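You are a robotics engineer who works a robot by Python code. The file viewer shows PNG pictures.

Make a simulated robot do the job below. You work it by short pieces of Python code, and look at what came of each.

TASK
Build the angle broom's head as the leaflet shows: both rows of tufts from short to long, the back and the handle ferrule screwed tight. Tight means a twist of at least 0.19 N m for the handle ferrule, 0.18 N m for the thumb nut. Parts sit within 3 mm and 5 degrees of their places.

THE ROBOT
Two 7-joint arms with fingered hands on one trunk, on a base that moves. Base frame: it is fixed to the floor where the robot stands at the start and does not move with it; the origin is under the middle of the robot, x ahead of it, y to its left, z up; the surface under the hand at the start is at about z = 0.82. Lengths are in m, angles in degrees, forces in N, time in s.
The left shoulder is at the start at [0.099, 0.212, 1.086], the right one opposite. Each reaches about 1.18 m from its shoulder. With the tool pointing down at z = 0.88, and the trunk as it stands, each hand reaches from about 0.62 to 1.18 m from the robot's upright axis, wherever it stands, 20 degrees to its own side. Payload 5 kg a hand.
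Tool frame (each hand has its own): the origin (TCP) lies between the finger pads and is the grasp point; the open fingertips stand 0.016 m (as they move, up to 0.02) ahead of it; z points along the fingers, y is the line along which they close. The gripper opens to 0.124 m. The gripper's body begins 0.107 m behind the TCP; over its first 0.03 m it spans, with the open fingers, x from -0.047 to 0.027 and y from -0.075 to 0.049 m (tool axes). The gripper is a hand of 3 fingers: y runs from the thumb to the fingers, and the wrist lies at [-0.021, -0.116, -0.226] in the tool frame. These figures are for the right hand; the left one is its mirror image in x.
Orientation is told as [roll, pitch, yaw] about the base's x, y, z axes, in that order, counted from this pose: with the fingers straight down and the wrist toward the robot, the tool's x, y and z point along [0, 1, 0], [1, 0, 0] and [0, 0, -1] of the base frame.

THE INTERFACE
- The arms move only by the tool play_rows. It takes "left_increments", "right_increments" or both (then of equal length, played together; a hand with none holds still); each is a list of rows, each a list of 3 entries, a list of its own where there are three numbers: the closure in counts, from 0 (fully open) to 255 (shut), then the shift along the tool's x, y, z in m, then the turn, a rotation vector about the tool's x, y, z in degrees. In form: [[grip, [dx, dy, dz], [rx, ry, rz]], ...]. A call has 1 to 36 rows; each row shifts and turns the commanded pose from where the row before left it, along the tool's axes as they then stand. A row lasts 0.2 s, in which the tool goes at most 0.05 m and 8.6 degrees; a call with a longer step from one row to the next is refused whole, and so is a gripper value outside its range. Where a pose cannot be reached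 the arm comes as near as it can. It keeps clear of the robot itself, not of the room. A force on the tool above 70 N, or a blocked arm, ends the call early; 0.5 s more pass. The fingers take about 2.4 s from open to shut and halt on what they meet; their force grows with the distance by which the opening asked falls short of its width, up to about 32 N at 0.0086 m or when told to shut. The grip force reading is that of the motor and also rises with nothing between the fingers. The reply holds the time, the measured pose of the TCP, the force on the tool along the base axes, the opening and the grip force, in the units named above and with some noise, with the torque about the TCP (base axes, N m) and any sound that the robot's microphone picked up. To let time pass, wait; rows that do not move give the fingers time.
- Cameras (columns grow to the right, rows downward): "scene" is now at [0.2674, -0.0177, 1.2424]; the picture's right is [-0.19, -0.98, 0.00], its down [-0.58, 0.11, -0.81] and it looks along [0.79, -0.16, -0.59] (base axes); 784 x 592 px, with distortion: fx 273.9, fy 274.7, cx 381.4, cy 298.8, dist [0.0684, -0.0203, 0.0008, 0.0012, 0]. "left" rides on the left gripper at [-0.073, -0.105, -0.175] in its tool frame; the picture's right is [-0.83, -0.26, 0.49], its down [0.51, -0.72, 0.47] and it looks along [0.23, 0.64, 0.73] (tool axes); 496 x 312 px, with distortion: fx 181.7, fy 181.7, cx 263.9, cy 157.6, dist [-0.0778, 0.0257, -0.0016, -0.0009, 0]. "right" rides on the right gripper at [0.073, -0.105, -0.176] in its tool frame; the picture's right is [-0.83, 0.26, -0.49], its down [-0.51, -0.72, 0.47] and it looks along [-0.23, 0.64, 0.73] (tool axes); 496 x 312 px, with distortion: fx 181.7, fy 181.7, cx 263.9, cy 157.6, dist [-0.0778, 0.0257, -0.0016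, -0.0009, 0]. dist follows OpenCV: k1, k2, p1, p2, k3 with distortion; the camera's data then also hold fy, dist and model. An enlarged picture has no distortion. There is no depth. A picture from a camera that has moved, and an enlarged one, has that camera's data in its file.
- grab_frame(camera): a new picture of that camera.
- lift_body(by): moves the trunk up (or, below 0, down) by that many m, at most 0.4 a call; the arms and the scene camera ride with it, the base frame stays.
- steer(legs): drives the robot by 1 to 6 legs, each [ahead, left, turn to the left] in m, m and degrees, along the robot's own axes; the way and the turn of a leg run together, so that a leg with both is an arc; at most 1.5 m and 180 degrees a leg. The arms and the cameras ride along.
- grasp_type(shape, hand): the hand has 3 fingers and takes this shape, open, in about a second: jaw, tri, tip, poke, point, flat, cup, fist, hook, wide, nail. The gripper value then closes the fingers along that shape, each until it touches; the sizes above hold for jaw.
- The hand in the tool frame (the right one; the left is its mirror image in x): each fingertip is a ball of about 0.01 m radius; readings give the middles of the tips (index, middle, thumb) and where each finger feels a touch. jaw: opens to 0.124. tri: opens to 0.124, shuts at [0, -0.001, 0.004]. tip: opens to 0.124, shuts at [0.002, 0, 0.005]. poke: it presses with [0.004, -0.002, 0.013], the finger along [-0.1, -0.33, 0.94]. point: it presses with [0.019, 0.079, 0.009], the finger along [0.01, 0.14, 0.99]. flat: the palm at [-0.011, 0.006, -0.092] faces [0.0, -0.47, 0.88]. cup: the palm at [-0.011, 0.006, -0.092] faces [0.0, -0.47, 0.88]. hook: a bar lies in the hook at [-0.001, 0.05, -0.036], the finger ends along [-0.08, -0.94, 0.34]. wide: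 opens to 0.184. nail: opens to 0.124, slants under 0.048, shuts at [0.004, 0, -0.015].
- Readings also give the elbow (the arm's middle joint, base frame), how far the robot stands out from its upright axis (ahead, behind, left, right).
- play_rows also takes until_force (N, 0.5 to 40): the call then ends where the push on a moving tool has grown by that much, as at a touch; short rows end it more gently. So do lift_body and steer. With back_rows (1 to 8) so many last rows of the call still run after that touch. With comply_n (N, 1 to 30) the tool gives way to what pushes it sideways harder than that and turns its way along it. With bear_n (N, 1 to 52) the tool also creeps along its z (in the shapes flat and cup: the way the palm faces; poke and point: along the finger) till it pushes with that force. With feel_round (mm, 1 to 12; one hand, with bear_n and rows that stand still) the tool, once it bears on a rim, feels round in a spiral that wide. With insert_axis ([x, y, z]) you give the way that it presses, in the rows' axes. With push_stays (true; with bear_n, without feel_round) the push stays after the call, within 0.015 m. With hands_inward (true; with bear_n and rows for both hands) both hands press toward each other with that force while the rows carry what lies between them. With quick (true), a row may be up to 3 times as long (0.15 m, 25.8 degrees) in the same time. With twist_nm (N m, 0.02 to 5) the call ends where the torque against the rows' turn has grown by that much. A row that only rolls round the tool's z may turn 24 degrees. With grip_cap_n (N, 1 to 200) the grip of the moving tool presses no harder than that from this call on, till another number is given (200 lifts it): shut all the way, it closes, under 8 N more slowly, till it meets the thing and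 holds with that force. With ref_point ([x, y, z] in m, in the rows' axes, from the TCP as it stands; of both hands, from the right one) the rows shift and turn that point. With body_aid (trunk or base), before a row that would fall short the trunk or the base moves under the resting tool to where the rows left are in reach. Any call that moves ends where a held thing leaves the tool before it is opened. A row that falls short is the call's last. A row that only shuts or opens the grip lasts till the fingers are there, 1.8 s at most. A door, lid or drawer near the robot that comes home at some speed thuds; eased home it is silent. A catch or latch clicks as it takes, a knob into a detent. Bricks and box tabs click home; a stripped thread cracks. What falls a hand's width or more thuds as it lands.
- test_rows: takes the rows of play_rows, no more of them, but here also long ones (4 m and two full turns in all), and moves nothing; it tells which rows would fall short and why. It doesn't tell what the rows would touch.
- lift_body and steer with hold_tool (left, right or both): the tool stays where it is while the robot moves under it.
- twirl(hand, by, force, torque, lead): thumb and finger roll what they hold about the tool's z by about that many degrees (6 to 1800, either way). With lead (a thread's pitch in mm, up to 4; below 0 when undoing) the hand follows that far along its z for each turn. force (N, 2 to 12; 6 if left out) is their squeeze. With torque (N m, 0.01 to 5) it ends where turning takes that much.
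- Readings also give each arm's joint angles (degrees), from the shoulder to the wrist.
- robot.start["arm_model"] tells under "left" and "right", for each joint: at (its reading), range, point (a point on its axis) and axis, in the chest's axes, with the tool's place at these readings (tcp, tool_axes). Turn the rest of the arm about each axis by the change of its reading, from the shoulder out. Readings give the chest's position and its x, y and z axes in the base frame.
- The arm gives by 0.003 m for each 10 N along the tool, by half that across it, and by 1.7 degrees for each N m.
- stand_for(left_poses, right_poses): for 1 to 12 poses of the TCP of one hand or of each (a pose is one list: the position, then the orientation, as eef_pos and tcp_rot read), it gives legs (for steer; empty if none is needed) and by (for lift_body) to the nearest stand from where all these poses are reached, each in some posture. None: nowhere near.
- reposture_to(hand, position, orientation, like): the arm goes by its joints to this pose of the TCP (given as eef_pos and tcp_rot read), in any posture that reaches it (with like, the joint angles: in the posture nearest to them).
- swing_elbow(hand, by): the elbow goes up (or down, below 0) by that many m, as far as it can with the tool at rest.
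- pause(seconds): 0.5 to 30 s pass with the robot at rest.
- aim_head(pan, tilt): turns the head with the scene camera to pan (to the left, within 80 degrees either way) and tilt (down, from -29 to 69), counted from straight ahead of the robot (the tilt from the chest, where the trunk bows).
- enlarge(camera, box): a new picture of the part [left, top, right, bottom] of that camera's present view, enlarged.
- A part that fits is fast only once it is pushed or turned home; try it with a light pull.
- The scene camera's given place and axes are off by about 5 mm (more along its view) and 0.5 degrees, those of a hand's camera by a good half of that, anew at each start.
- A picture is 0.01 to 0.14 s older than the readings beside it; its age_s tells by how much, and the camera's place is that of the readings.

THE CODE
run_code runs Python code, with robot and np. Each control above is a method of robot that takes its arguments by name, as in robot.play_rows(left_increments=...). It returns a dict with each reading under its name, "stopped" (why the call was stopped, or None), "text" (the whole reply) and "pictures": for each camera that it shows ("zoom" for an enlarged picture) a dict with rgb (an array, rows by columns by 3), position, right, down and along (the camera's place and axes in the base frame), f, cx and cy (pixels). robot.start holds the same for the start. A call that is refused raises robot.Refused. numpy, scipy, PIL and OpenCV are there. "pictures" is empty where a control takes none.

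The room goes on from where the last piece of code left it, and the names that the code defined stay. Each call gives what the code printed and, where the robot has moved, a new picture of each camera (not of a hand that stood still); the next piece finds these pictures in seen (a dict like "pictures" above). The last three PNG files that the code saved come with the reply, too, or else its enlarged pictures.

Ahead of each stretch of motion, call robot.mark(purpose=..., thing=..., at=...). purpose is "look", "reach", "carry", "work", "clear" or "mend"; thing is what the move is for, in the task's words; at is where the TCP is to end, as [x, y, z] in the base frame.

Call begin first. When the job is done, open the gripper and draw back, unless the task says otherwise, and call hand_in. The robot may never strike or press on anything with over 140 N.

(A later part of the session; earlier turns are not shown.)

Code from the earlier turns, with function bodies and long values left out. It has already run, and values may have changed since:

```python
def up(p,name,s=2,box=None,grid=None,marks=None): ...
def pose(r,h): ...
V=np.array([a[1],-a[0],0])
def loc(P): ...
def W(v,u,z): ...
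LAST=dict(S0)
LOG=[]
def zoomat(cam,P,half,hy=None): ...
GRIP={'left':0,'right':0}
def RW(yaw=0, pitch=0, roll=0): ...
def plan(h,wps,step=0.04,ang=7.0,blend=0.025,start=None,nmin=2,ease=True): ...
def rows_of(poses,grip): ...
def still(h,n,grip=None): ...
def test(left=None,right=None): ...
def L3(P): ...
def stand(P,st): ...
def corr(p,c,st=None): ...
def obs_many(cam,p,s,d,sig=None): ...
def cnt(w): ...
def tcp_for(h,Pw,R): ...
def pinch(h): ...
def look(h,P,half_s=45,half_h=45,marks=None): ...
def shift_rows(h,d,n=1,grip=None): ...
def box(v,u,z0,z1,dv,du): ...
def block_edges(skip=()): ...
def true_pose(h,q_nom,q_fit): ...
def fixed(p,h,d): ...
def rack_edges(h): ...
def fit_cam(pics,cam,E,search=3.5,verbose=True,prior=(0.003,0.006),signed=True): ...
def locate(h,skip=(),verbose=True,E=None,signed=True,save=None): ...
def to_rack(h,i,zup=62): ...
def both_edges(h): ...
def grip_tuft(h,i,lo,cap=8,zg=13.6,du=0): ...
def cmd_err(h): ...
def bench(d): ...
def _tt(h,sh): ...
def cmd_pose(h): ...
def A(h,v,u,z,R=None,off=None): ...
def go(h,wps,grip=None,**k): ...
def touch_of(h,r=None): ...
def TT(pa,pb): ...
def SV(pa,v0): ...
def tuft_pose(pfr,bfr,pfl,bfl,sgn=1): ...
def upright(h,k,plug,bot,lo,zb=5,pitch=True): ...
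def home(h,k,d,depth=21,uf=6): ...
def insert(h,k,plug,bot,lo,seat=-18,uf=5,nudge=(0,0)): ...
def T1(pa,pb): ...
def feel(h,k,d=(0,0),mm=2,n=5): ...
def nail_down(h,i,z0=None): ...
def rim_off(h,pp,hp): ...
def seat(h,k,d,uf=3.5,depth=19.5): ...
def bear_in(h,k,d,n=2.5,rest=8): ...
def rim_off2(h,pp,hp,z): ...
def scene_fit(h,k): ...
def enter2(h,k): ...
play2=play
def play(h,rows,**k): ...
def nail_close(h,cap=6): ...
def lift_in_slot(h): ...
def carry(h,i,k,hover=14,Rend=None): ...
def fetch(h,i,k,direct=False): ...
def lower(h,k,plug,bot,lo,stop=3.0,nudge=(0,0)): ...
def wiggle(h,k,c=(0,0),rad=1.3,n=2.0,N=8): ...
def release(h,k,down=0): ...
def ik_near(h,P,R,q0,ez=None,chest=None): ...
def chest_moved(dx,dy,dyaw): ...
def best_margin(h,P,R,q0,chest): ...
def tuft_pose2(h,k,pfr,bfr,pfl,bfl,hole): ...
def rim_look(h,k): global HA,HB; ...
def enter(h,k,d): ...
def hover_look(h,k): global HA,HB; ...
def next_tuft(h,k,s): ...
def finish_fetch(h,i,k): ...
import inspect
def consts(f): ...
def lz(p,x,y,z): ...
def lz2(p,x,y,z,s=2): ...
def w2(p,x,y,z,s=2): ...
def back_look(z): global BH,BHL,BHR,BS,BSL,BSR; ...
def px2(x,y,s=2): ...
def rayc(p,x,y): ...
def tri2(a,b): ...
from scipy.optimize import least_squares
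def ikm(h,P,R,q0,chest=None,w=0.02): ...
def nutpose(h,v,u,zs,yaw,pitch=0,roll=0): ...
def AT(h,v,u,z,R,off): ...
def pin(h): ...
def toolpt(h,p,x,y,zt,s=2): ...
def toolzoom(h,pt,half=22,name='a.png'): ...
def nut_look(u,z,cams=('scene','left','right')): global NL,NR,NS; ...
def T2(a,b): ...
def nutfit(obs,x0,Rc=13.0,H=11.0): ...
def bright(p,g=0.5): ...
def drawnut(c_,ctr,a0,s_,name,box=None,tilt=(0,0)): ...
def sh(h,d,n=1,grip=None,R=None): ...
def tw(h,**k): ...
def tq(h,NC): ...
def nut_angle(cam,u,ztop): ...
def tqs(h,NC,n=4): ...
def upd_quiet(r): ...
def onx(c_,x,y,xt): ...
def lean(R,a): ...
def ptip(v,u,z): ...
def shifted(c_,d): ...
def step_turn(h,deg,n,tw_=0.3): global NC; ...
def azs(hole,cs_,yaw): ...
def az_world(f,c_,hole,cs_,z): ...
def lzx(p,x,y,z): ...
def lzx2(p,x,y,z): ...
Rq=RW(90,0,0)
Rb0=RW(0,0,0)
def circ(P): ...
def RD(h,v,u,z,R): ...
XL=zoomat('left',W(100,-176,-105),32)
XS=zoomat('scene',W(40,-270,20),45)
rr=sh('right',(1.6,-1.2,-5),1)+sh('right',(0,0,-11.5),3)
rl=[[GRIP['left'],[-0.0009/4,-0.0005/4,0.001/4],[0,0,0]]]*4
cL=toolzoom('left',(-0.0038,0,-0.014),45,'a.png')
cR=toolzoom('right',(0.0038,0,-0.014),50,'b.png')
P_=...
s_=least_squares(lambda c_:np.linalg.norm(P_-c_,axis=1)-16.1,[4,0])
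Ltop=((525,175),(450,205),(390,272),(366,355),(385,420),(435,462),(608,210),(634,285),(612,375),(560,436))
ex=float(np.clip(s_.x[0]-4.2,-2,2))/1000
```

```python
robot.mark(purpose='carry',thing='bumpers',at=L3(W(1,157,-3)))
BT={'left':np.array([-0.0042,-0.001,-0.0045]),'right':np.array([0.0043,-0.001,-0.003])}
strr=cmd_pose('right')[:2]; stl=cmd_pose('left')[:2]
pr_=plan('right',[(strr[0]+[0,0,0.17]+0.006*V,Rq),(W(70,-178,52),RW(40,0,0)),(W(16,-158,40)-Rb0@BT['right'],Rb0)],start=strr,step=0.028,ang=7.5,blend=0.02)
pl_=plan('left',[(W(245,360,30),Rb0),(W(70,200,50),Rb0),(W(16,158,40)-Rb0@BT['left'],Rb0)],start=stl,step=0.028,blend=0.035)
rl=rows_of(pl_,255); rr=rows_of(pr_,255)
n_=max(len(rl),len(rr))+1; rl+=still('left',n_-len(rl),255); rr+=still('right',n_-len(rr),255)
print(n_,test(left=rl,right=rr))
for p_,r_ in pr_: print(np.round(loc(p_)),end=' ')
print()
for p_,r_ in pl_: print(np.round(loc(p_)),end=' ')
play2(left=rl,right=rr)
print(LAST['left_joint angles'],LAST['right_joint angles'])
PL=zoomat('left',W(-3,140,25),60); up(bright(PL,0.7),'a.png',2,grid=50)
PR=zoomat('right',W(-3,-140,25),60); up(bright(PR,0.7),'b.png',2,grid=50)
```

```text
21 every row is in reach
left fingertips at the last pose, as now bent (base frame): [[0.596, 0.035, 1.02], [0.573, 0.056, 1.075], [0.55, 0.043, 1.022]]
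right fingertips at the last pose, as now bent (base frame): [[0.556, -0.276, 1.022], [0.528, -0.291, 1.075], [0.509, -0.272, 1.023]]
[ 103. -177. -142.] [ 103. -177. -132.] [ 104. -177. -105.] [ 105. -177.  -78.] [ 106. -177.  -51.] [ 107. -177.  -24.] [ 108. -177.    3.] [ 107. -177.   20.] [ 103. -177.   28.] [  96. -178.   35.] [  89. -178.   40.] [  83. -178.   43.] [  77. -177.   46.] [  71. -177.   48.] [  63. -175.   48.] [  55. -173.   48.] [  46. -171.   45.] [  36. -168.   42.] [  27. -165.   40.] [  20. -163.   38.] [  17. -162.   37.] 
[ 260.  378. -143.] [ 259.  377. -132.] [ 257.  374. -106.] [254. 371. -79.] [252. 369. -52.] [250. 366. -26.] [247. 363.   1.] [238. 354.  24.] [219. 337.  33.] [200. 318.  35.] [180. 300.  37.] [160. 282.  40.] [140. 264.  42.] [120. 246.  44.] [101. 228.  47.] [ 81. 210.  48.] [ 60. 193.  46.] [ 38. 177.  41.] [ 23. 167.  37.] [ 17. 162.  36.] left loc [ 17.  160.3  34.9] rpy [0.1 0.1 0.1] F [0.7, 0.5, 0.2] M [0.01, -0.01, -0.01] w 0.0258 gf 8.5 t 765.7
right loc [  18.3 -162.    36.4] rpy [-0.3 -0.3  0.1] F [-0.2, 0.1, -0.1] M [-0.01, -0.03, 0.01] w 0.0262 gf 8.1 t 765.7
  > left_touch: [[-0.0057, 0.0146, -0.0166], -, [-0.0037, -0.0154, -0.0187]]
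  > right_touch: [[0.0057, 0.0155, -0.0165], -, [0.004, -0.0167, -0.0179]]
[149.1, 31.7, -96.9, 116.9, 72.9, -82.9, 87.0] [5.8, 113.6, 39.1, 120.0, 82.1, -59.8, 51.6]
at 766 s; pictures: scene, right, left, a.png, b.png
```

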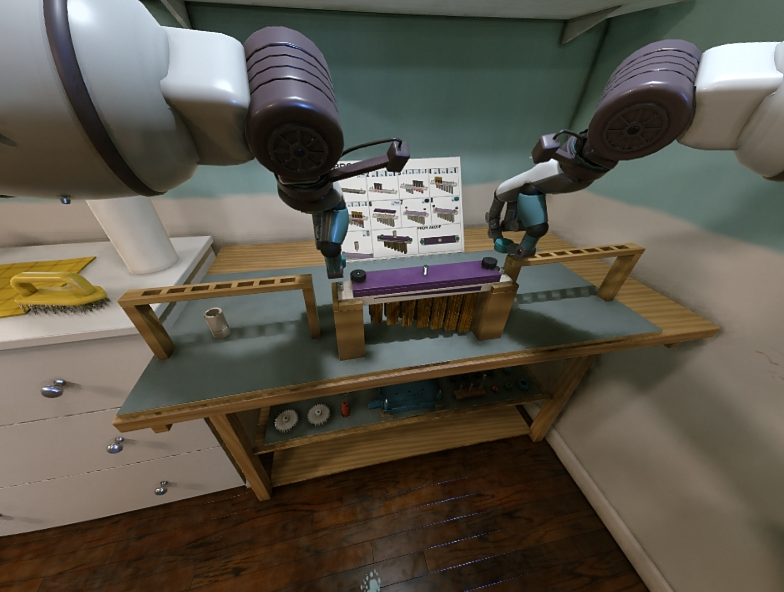

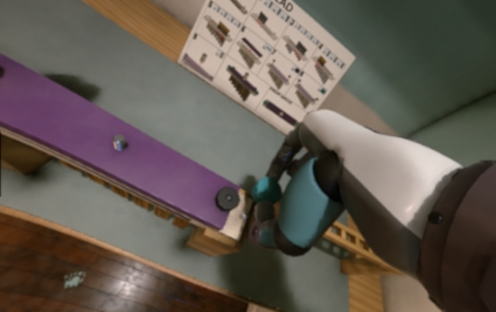

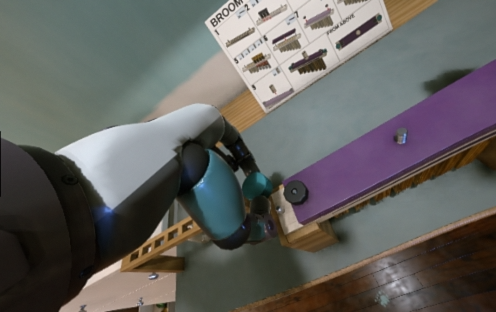

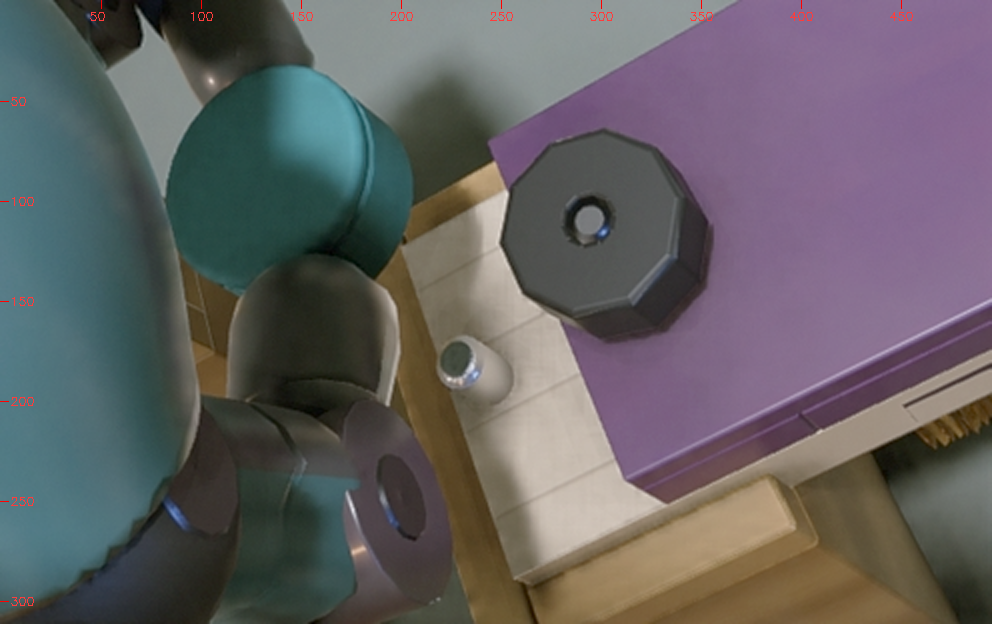

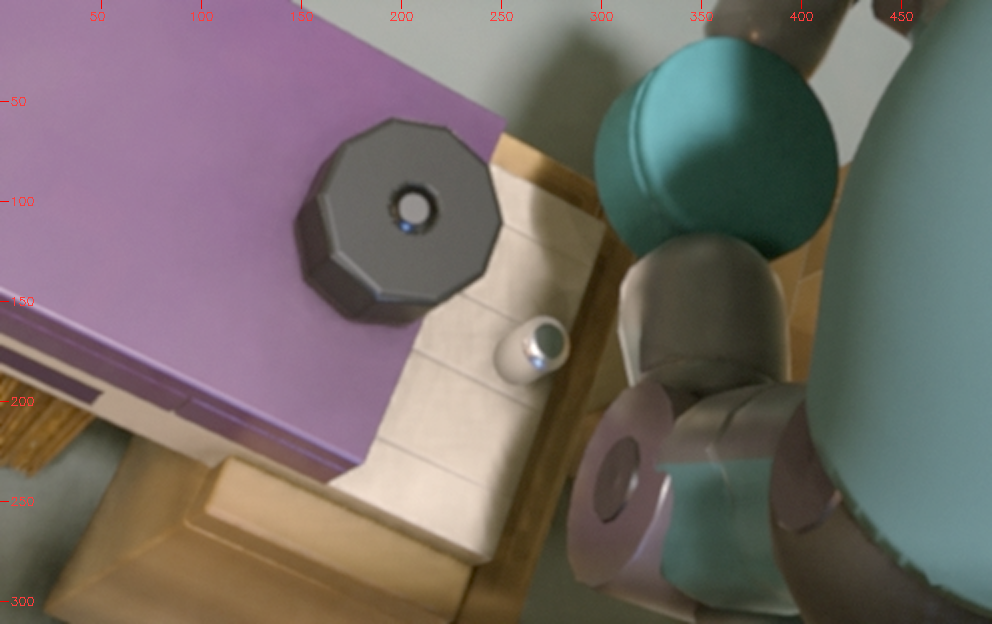

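```python
cl=corr(PL,'left'); cr=corr(PR,'right')
def fitz(c_,pts,known):
    # camera translation that puts known points on their rays
    def f(d):
        r=[]
        for xy,K in zip(pts,known):
            o,dd=rayc(shifted(c_,d),*px2(*xy)); r+=list(np.cross(W(*K)-o,dd)*1000)
        return np.array(r)
    s_=least_squares(f,[0,0,0]); return s_.x,np.abs(s_.fun).max()
for nm,c_,pts,sg in (('L',cl,((457,357),(589,219),(405,245),(515,577),(488,142),(628,478)),1),('R',cr,((548,337),(414,209),(606,226),(492,559),(505,119),(365,461)),-1)):
    print(nm,[lz2(c_,*xy,z) for xy,z in zip(pts,(12.5,30.8,0,0,16,16))])
    print(fitz(c_,pts[:4],[(0,sg*153.5,12.5),(0,sg*122.4,30.8),(28,sg*160,0),(-28,sg*160,0)]))
def cylfit(h,c_,top,bot,z0,R=16.1,H=15.5):
    Pm,Rm=pose(LAST,h)
    def f(x):
        ax=np.array([x[3],x[4],1.]); ax/=np.linalg.norm(ax); ctr=x[:3]; r=[]
        for pts,cc in ((top,ctr),(bot,ctr+H*ax)):
            for xy in pts:
                o,d=rayc(c_,*px2(*xy)); o=Rm.T@(o-Pm)*1000; d=Rm.T@d
                X=o+d*((cc-o)@ax)/(d@ax); r.append(np.linalg.norm(X-cc)-R)
        return np.r_[r,(x[2]-z0)*0.5]
    s_=least_squares(f,[0,0,z0,0,0]); x=s_.x
    return np.round(x[:3],1),np.round(np.degrees(x[3:]),1),np.round(x[:3]+H*np.array([x[3],x[4],1]),1),round(np.abs(s_.fun).max(),2)
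print(cylfit('left',cl,((290,66),(230,85),(180,145),(166,200),(185,260),(225,287),(345,92),(366,150),(352,210),(325,250)),((413,190),(402,140),(402,235),(378,278)),-20))
print(cylfit('right',cr,((730,38),(675,55),(642,110),(645,170),(685,220),(790,65),(830,120),(838,180),(815,235),(780,256)),((595,165),(605,115),(610,220),(640,257)),-18.5))
SL=zoomat('scene',W(5,150,32),26); up(bright(SL,0.7),'a.png',1,grid=50)
SR=zoomat('scene',W(5,-150,32),24); up(bright(SR,0.7),'b.png',1,grid=50)
```

```text
L [array([ -1. , 152.5,  12.5]), array([ -0.7, 121.7,  30.8]), array([ 27. , 159.1,   0. ]), array([-29.2, 159.5,   0. ]), array([ 26.8, 134.7,  16. ]), array([-28.9, 134.2,  16. ])]
(array([ 1.4195,  1.0444, -0.9667]), np.float64(0.22068179548471317))
R [array([   1.6, -151.9,   12.5]), array([   1.3, -121.3,   30.8]), array([  29. , -159.3,    0. ]), array([ -26.8, -159.4,    0. ]), array([  28.6, -131.8,   16. ]), array([ -26.7, -132.3,   16. ])]
(array([-1.1354, -1.0629, -0.3269]), np.float64(0.49155095604674903))
(array([ -3.7,   0.1, -18.5]), array([0.8, 2.1]), array([-3.5,  0.7, -3. ]), np.float64(0.86))
(array([  6.1,   3.9, -17.4]), array([-1.4,  1.2]), array([ 5.8,  4.2, -1.9]), np.float64(0.64))
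at 766 s; pictures: a.png, b.png
```

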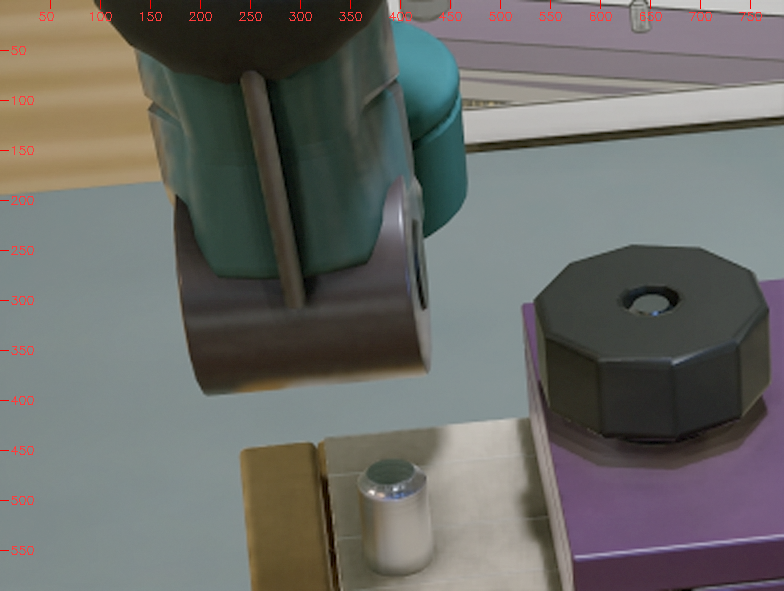

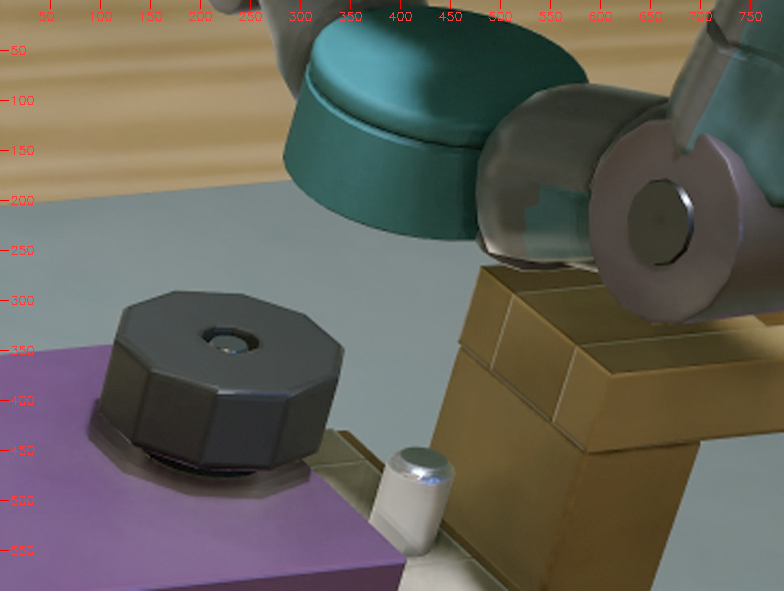

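```python
def tie(c_,pts,known,s_=2,wz=0.3):
    def f(d):
        r=[]
        for xy,K in zip(pts,known):
            o,dd=rayc(shifted(c_,d),*px2(*xy,s_)); r+=list(np.cross(W(*K)-o,dd)*1000)
        return np.r_[r,wz*d[2]]
    x=least_squares(f,[0,0,0]); print('  tie',np.round(x.x,1),round(np.abs(x.fun).max(),2)); return shifted(c_,x.x)
def cylw(obs,x0,R=16.1,H0=15.5):
    def f(x):
        r=[]
        for c_,s_,dz,pts in obs:
            for xy in pts:
                X=lzx(c_,*px2(*xy,s_),x[2]+dz*x[3]); r.append(np.linalg.norm(X[:2]-x[:2])-R)
        return np.r_[r,(x[3]-H0)*0.5]
    x=least_squares(f,np.r_[x0,H0]); return np.round(x.x,1),round(np.abs(x.fun).max(),2)
KL=[(0,153.5,12.5),(0,122.4,30.8),(28,160,0),(-28,160,0)]; KR=[(a,-b,c_) for a,b,c_ in KL]
cl2=tie(cl,((457,357),(589,219),(405,245),(515,577)),KL); cr2=tie(cr,((548,337),(414,209),(606,226),(492,559)),KR)
sl2=tie(corr(SL,'scene'),((391,471),(652,304),(325,437)),KL[:3],1); sr2=tie(corr(SR,'scene'),((424,459),(229,344),(334,430)),KR[:3],1)
bL,e=cylw([(cl2,2,1,((290,66),(230,85),(180,145),(166,200),(185,260),(225,287))),(cl2,2,0,((413,190),(402,140),(402,235),(378,278))),(sl2,1,0,((467,185),(455,215),(423,238))),(sl2,1,1,((393,20),(440,42),(459,75)))],[16,157,38]); print('left bottom centre',bL,e)
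bR,e=cylw([(cr2,2,1,((730,38),(790,65),(830,120),(838,180),(815,235),(780,256))),(cr2,2,0,((595,165),(605,115),(610,220),(640,257))),(sr2,1,0,((283,158),(300,190),(340,218),(400,236),(470,240))),(sr2,1,1,((420,6),(500,20),(560,50),(587,80),(360,10)))],[16,-157,38]); print('right bottom centre',bR,e)
for hh in ('left','right'):
    Pm,Rm=pose(LAST,hh); print(hh,loc(Pm+Rm@BT[hh]),loc(cmd_pose(hh)[0])-loc(Pm))
```

```text
tie [ 1.1  0.8 -0.3] 0.26
  tie [-1.2 -1.  -0.1] 0.49
  tie [ 0.9  1.2 -0.5] 0.26
  tie [ 0.7  1.  -0.2] 0.32
left bottom centre [ 18.  157.1  39.3  14.4] 0.55
right bottom centre [  20.1 -156.1   40.    15.8] 0.78
left [ 16.0305 156.0408  39.4157] [-0.1171  1.8701  0.6696]
right [  17.262  -157.7136   39.3935] [-0.4376 -0.1566  0.0581]
at 766 s; pictures: scene
```

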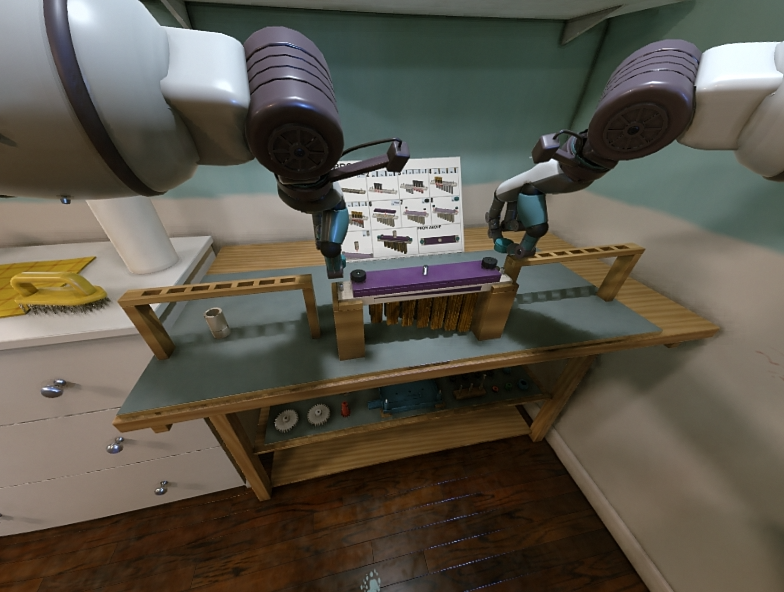

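```python
rl=sh('left',(-13,-2.5,-8),2)+sh('left',(-4.9,-2.0,-10),2)+sh('left',(0,0,-6),2)+still('left',1)
rr=sh('right',(-14,0.8,-8),2)+sh('right',(-5.7,1.3,-10),2)+sh('right',(0,0,-6.3),2)+still('right',1)
play2(left=rl,right=rr)
def bump_look():
    global PL,PR,SL,SR
    PL=zoomat('left',W(-3,140,18),60); PR=zoomat('right',W(-3,-140,18),60)
    SL=zoomat('scene',W(0,143,20),24); SR=zoomat('scene',W(0,-143,20),22)
    from PIL import Image
    up(bright(SL,0.7),'s1.png',1,grid=50); up(bright(SR,0.7),'s2.png',1,grid=50)
    a_=Image.open('s1.png'); b_=Image.open('s2.png'); im=Image.new('RGB',(a_.width,a_.height*2)); im.paste(a_,(0,0)); im.paste(b_,(0,a_.height))
    up(bright(PL,0.7),'a.png',2,grid=50); up(bright(PR,0.7),'b.png',2,grid=50); im.save('c.png')
bump_look()
```

```text
left loc [  0.2 155.9  10.9] rpy [0.1 0.1 0.1] F [0.2, 0.9, 0.3] M [-0.02, 0.01, -0.01] w 0.0256 gf 7.8 t 767.3
right loc [  -3.5 -160.2   12.3] rpy [-0.3 -0.2  0.1] F [-0.3, 0.3, 0.7] M [0.0, -0.01, -0.01] w 0.0253 gf 8.2 t 767.3
  > left_touch: [[-0.0044, 0.0156, -0.0143], -, [-0.0023, -0.0158, -0.0183]]
  > right_touch: [[0.0047, 0.0151, -0.0158], -, [0.0038, -0.0169, -0.0172]]
at 767 s; pictures: scene, right, left, a.png, b.png, c.png
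```

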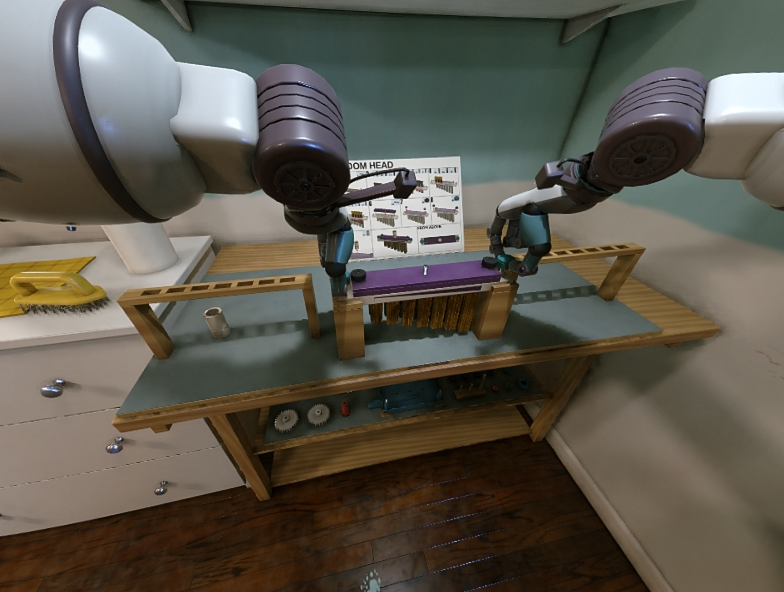

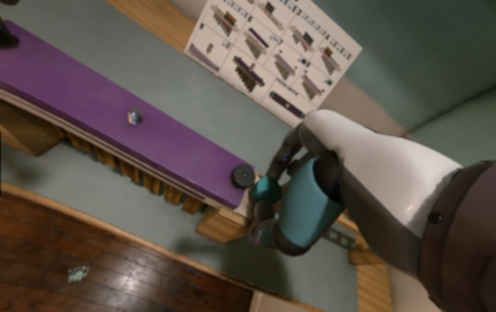

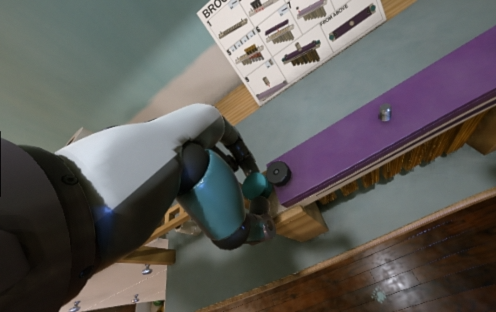

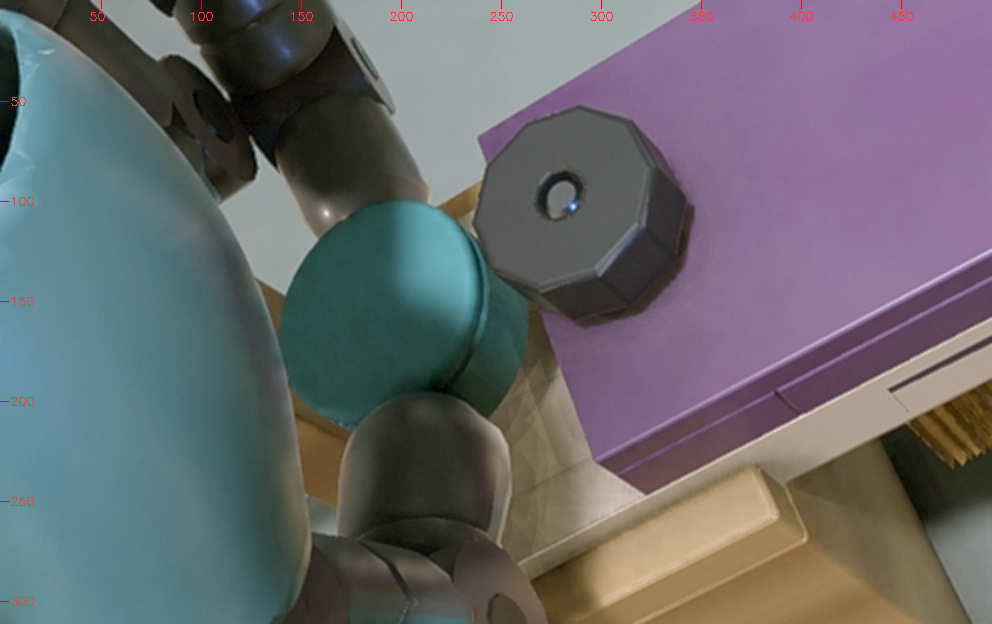

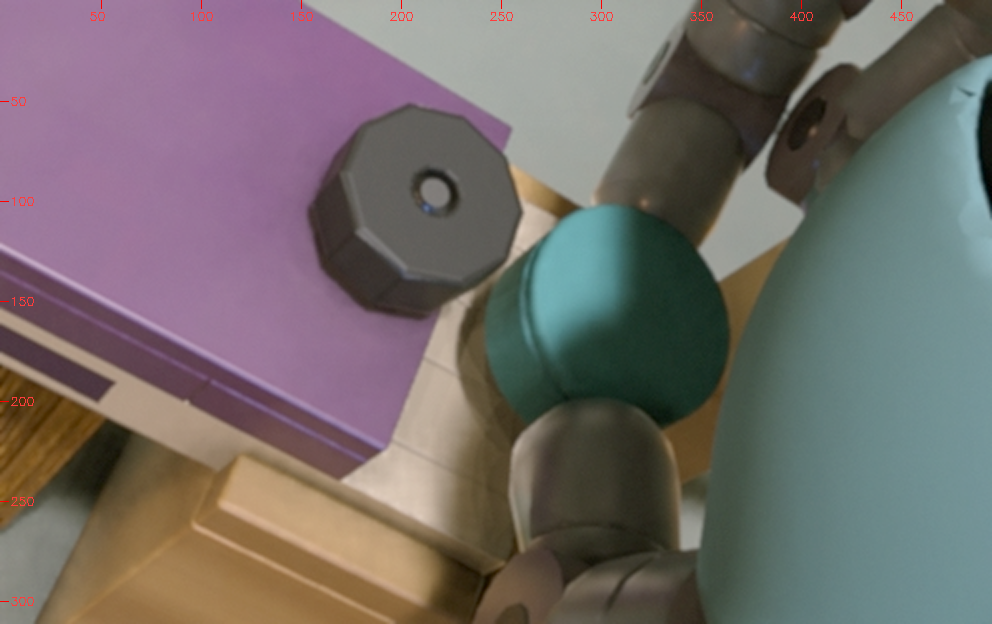

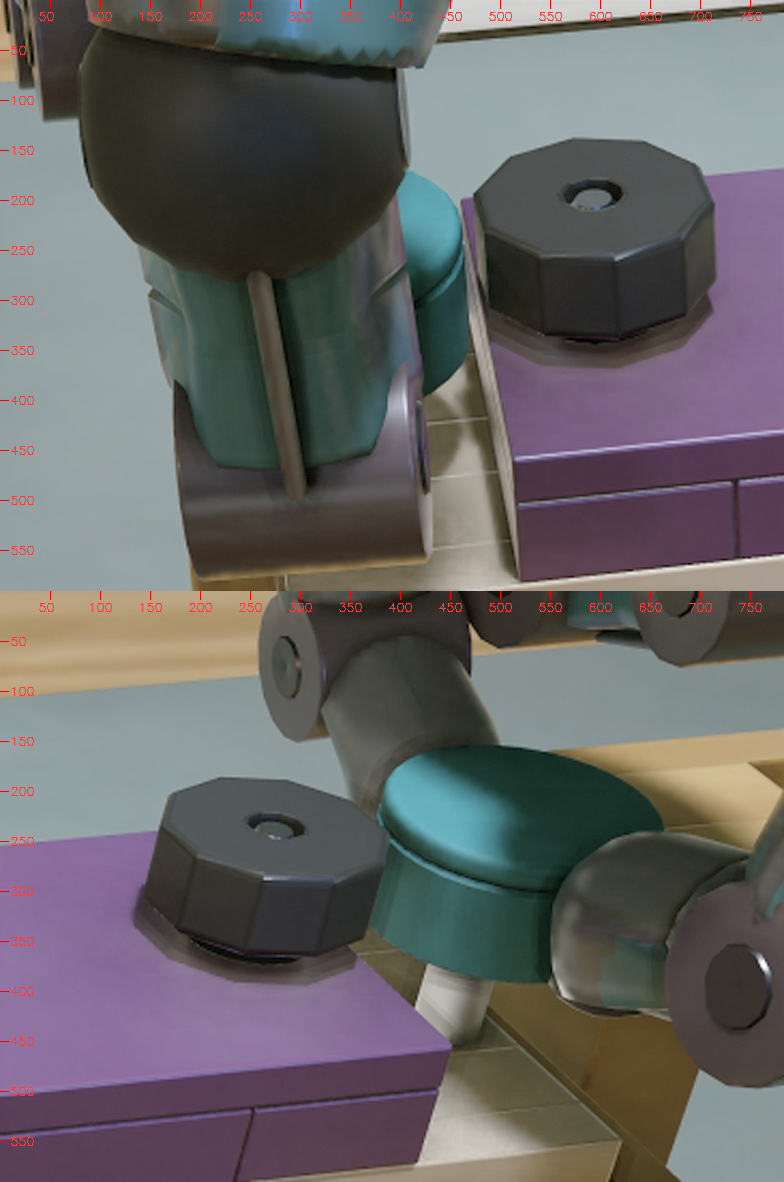

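```python
KbL=[(0,122.4,30.8),tuple(lzx2(cl2,488,142,16)),tuple(lzx2(cl2,628,478,16))]
KbR=[(0,-122.4,30.8),tuple(lzx2(cr2,505,119,16)),tuple(lzx2(cr2,365,461,16))]
print(np.round(KbL,1),np.round(KbR,1))
cl3=tie(corr(PL,'left'),((560,196),(478,136),(594,461)),KbL); cr3=tie(corr(PR,'right'),((435,192),(512,129),(389,449)),KbR)
sl3=tie(corr(SL,'scene'),((592,197),(461,199),(515,460)),KbL,1); sr3=tie(corr(SR,'scene'),((275,829-591),(451,1049-591)),[KbR[0],KbR[2]],1)
bL,e=cylw([(cl3,2,1,((405,200),(345,220),(296,275),(279,335),(297,393),(340,424))),(cl3,2,0,((528,325),(518,370),(492,415))),(sl3,1,0,((467,342),(452,375),(424,396))),(sl3,1,1,((410,171),(445,195),(461,228)))],[0,153,15]); print('left bottom centre',bL,e)
o_=591
bR,e=cylw([(cr3,2,1,((615,205),(680,232),(718,280),(730,340),(708,395),(668,425))),(cr3,2,0,((485,330),(495,283),(498,382),(527,422))),(sr3,1,0,((372,922-o_),(400,951-o_),(450,972-o_),(500,981-o_),(548,982-o_))),(sr3,1,1,((480,745-o_),(560,756-o_),(625,785-o_),(662,825-o_),(420,753-o_)))],[0,-153,15]); print('right bottom centre',bR,e)
print('right peg base in scene',lzx(sr3,451,1028-o_,0))
```

```text
[[  0.  122.4  30.8]
 [ 27.7 135.5  16. ]
 [-27.9 134.9  16. ]] [[   0.  -122.4   30.8]
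 [  27.3 -132.8   16. ]
 [ -28.  -133.2   16. ]]
  tie [ 0.8 -0.  -0.7] 0.34
  tie [ 0.1 -0.4  0.1] 0.24
  tie [-0.5  1.3 -0.1] 0.17
  tie [ 0.3  1.2 -0.4] 0.22
left bottom centre [  0.5 153.3  14.9  14.6] 0.47
right bottom centre [  -0.1 -154.9   15.8   15.1] 1.05
right peg base in scene [  -0.1817 -154.1375    0.    ]
at 767 s; pictures: none, as the robot has not moved
```

```python
robot.mark(purpose='work',thing='bumpers',at=L3(W(0,157,-4)))
rl=sh('left',(-0.4,0.2,-1),1); rr=sh('right',(0,1.1,-1.5),1)
play2(left=rl+still('left',7),right=rr+still('right',7),bear_n=3)
bump_look()
```

```text
left loc [ -1.3 156.4   0.3] rpy [0.1 0.1 0.1] F [0.3, 0.2, 0.8] M [0.03, 0.03, 0.03] w 0.0256 gf 7.6 t 769.4
right loc [  -3.1 -158.9    3.1] rpy [-0.3 -0.1 -0. ] F [0.4, 0.1, -0.2] M [-0.02, 0.02, -0.03] w 0.0253 gf 7.9 t 769.4
  > left_mean force: [-0.06, 0.01, 0.08]
  > left_touch: [[-0.0039, 0.0154, -0.0166], -, [-0.002, -0.0159, -0.0178]]
  > right_mean force: [0.25, -0.03, -0.01]
  > right_touch: [[0.0049, 0.0164, -0.0156], -, [0.0044, -0.0154, -0.0169]]
at 769 s; pictures: scene, right, left, a.png, b.png, c.png
```

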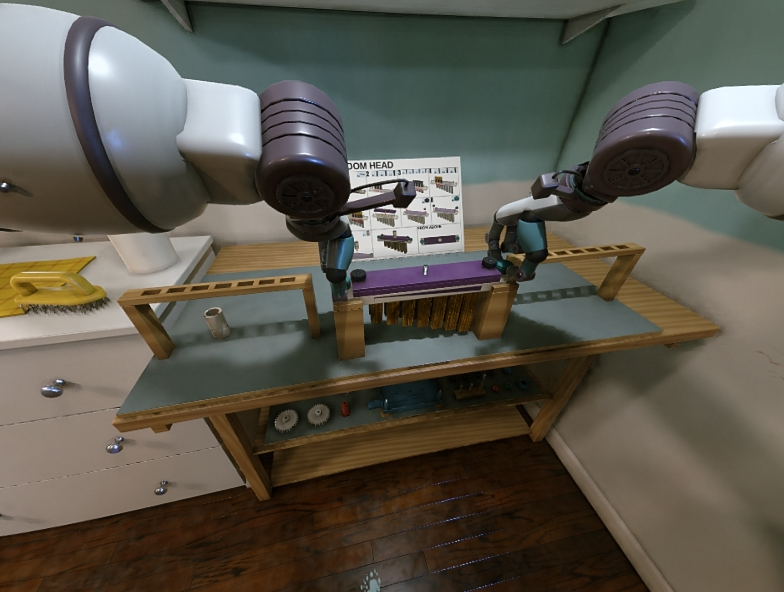

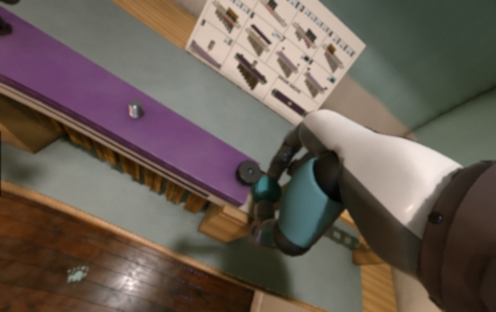

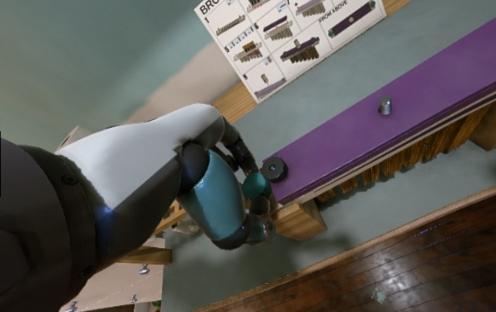

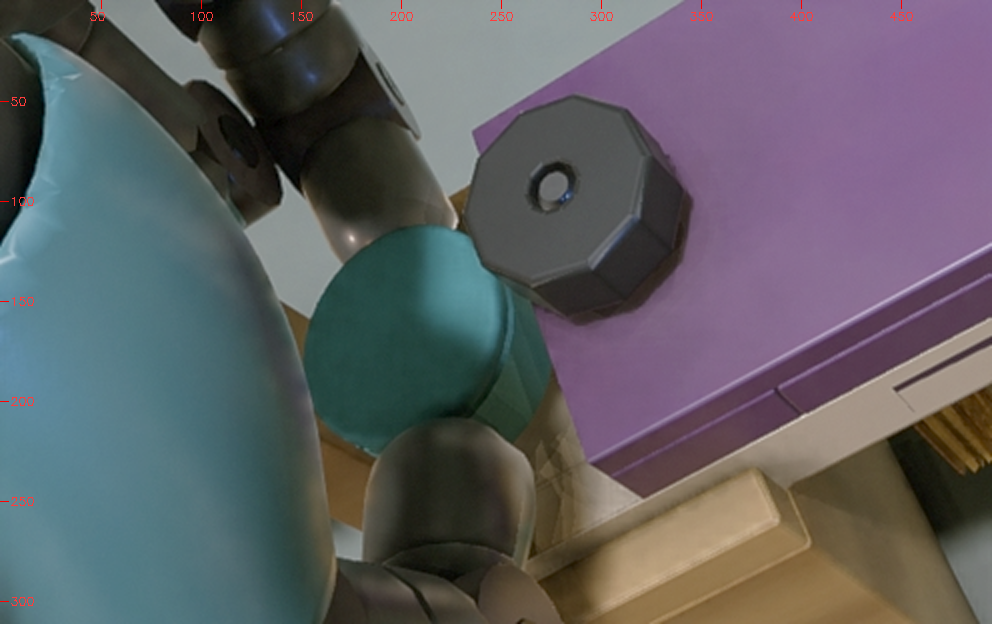

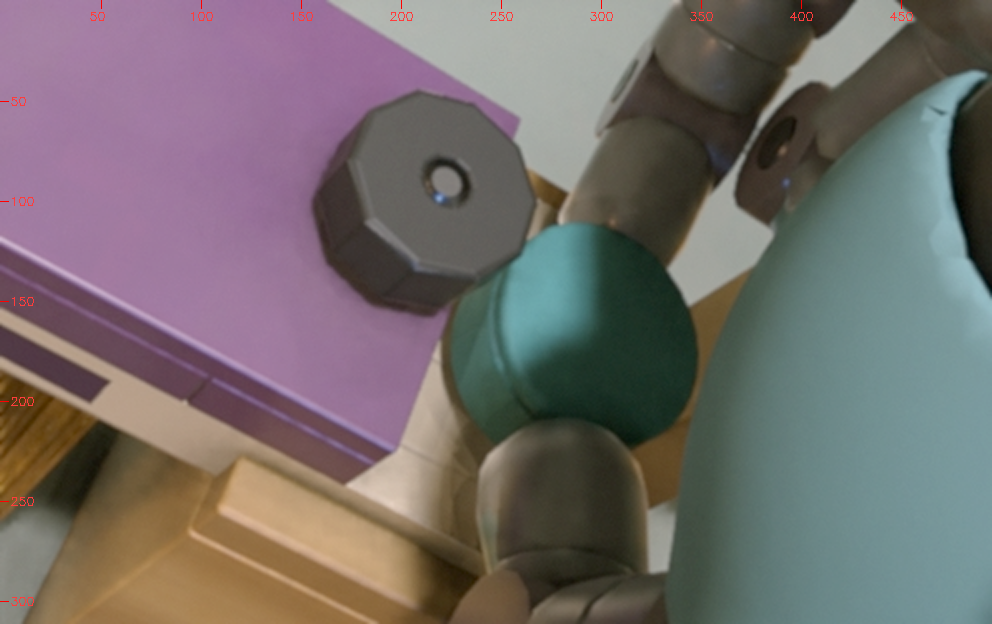

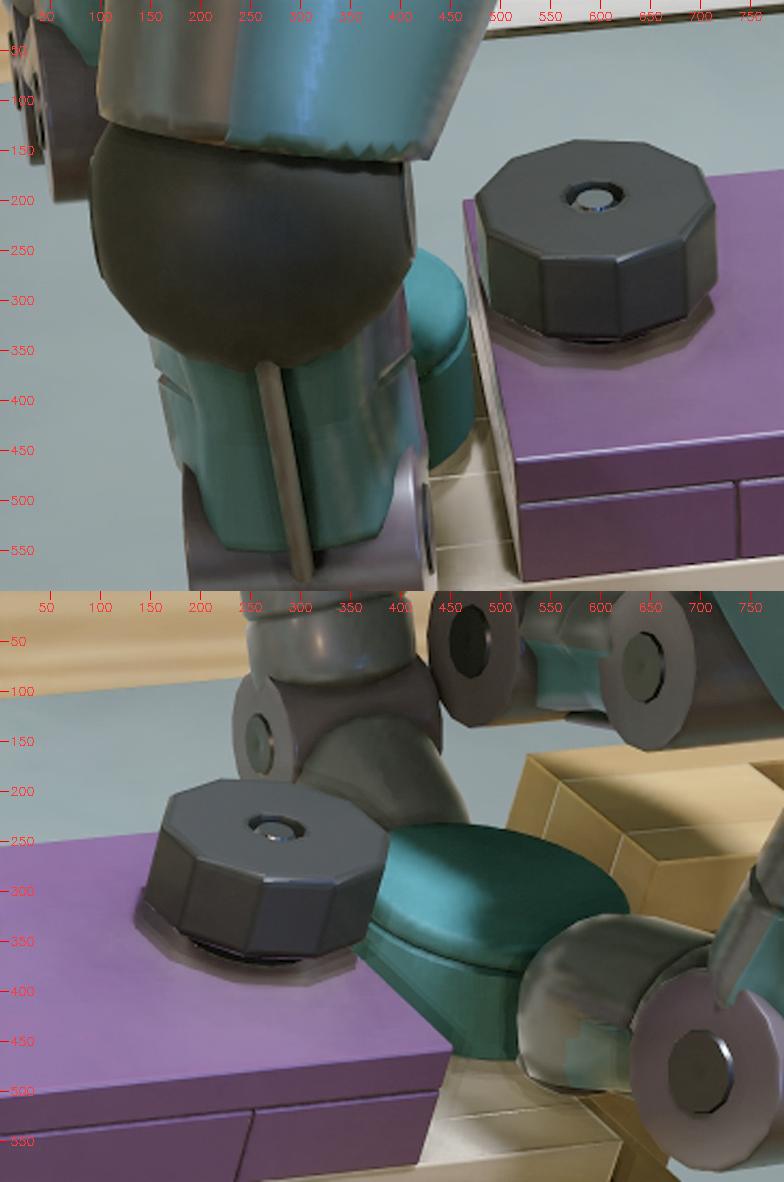

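```python
play2(left=still('left',1,255),right=still('right',1,255),grip_cap_n=20,show=False)
play2(left=still('left',7,255),right=still('right',7,255),bear_n=10)
print(LOG[-1]['text'][-400:])
bump_look()
```

```text
> left_mean force: [0.23, 0.15, 0.11]
  > left_touch: [[-0.003, 0.0156, -0.0139], -, [-0.0029, -0.0154, -0.016]]
  > right_mean force: [0.53, 0.16, -0.15]
  > right_touch: [[0.0055, 0.0147, -0.0148], -, [0.0034, -0.0154, -0.0167]]
left loc [ -0.7 156.3  -3.3] rpy [-0.3 -0.3  0.1] F [1.4, 1.1, 8.6] M [-0.11, -0.07, 0.03] w 0.0246 gf 20.1 t 771.7
right loc [  -1.6 -160.    -2.9] rpy [ 0.1 -0.4  0.1] F [1.8, -3.0, 9.2] M [0.08, -0.12, 0.01] w 0.0245 gf 20.1 t 771.7
  > left_mean force: [1.14, 0.44, 7.09]
  > left_touch: [[-0.0039, 0.015, -0.0095], -, [-0.0018, -0.0155, -0.0179]]
  > right_mean force: [2.48, -1.26, 6.47]
  > right_touch: [[0.0056, 0.0145, -0.0111], -, [0.0038, -0.0151, -0.017]]
  > heard: snap
's z of: [240.0, -110.0]
right joints allow a turn about the tool's z of: [130.0, -210.0]
trunk travel left (down, up): [-0.275, 0.289]
robot x, y, heading: [-0.1077, 0.1566, -7.5]
stands out: [0.749, 0.298, 0.511, 0.745]
chest position: [-0.0281, 0.1446, 1.0979]
chest axes: [[0.8009, -0.1042, -0.5896], [0.1289, 0.9917, -0.0002], [0.5847, -0.0758, 0.8077]]
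head pan, tilt: [-11.2, 35.9]
heard: snap
at 772 s; pictures: scene, right, left, a.png, b.png, c.png
```

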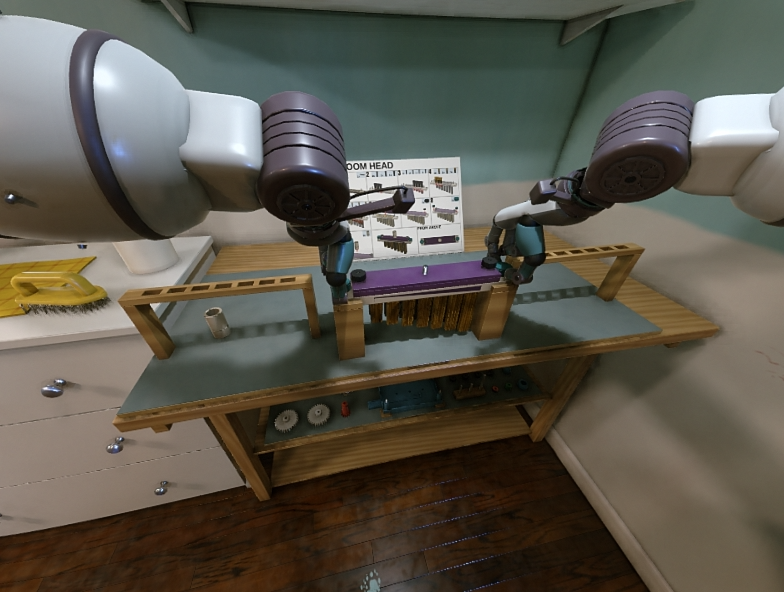

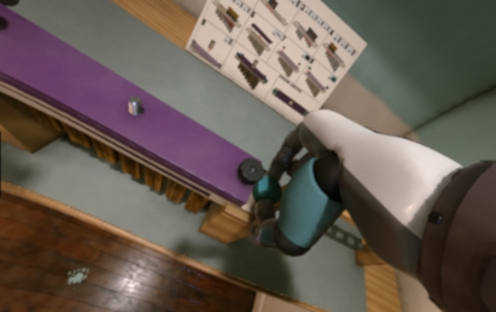

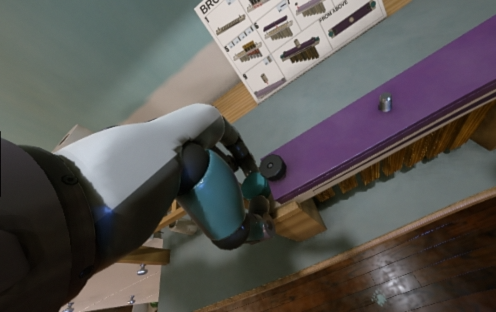

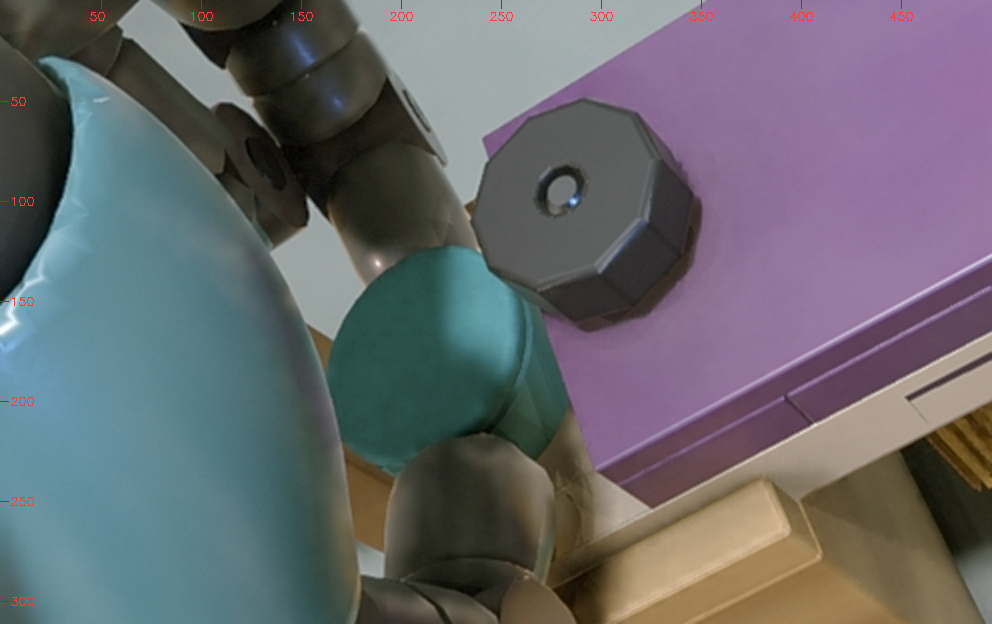

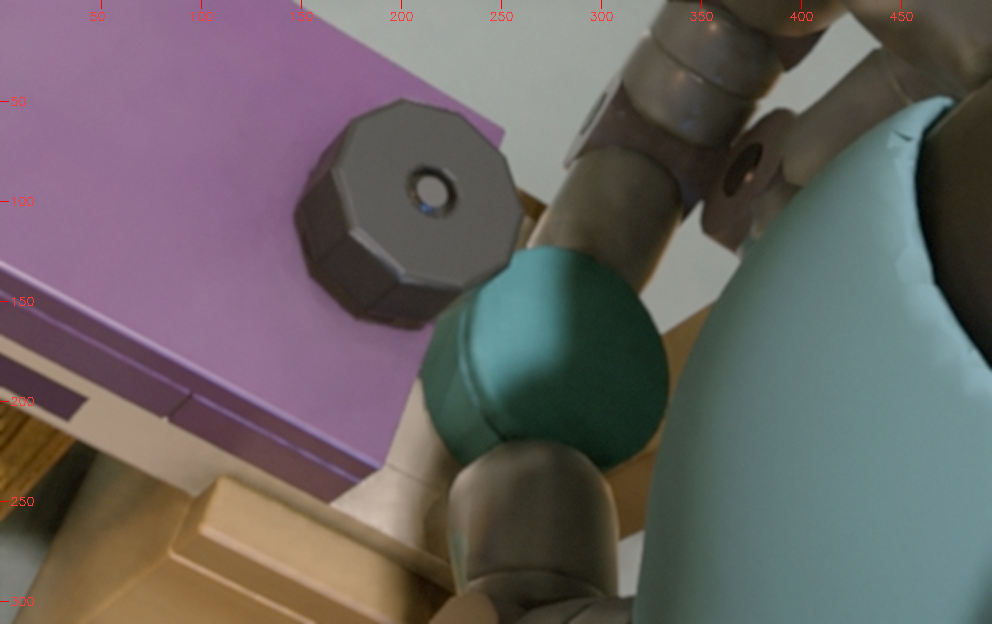

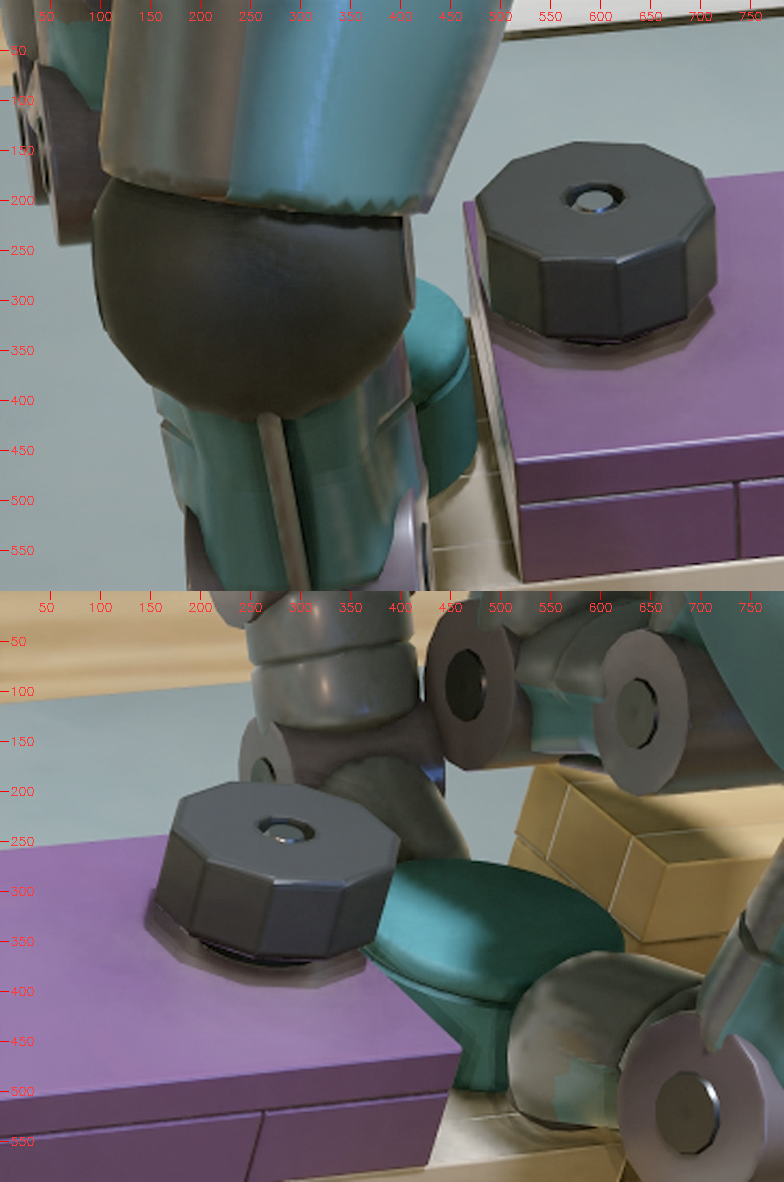

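```python
cl3=tie(corr(PL,'left'),((562,190),(483,138),(597,471)),KbL); cr3=tie(corr(PR,'right'),((432,191),(504,131),(383,468)),KbR)
sl3=tie(corr(SL,'scene'),((594,201),(463,202),(517,463)),KbL,1); sr3=tie(corr(SR,'scene'),((286,833-591),(461,1051-591)),[KbR[0],KbR[2]],1)
def zfit(c_,s_,pts,ctr,R=16.1):
    f=lambda z:[np.linalg.norm(lzx(c_,*px2(*xy,s_),z[0])[:2]-ctr)-R for xy in pts]
    x=least_squares(f,[10.]); return round(x.x[0],1),np.round(x.fun,1)
print('L top scene',zfit(sl3,1,((416,279),(447,299)),[0,153.5]),'bottom',zfit(sl3,1,((460,477),(430,498)),[0,153.5]))
print('R top scene',zfit(sr3,1,((450,859-591),(530,871-591),(595,902-591)),[0,-153.5]),'bottom',zfit(sr3,1,((460,1089-591),(505,1092-591)),[0,-153.5]))
print('L hand',zfit(cl3,2,((450,246),(385,270),(342,325),(328,380),(350,443),(390,471)),[0,153.5]))
print('R hand',zfit(cr3,2,((550,246),(615,272),(655,325),(668,385),(645,440),(610,468)),[0,-153.5]))
```

```text
tie [ 1.9  1.2 -1.1] 0.33
  tie [ 1.1 -0.3  0.3] 0.28
  tie [ 0.2  1.3 -0.1] 0.16
  tie [ 0.6  1.1 -0.2] 0.15
L top scene (np.float64(15.8), array([ 0.2, -0.3])) bottom (np.float64(2.2), array([ 0.1, -0.1]))
R top scene (np.float64(15.6), array([-0. ,  0.2, -0.2])) bottom (np.float64(0.8), array([ 0.1, -0.1]))
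L hand (np.float64(15.9), array([-0. ,  0.2,  0. , -0.1, -0.4,  0.5]))
R hand (np.float64(14.6), array([ 0.3,  0.4, -0. , -0.4, -1.2, -0.6]))
at 772 s; pictures: none, as the robot has not moved
```

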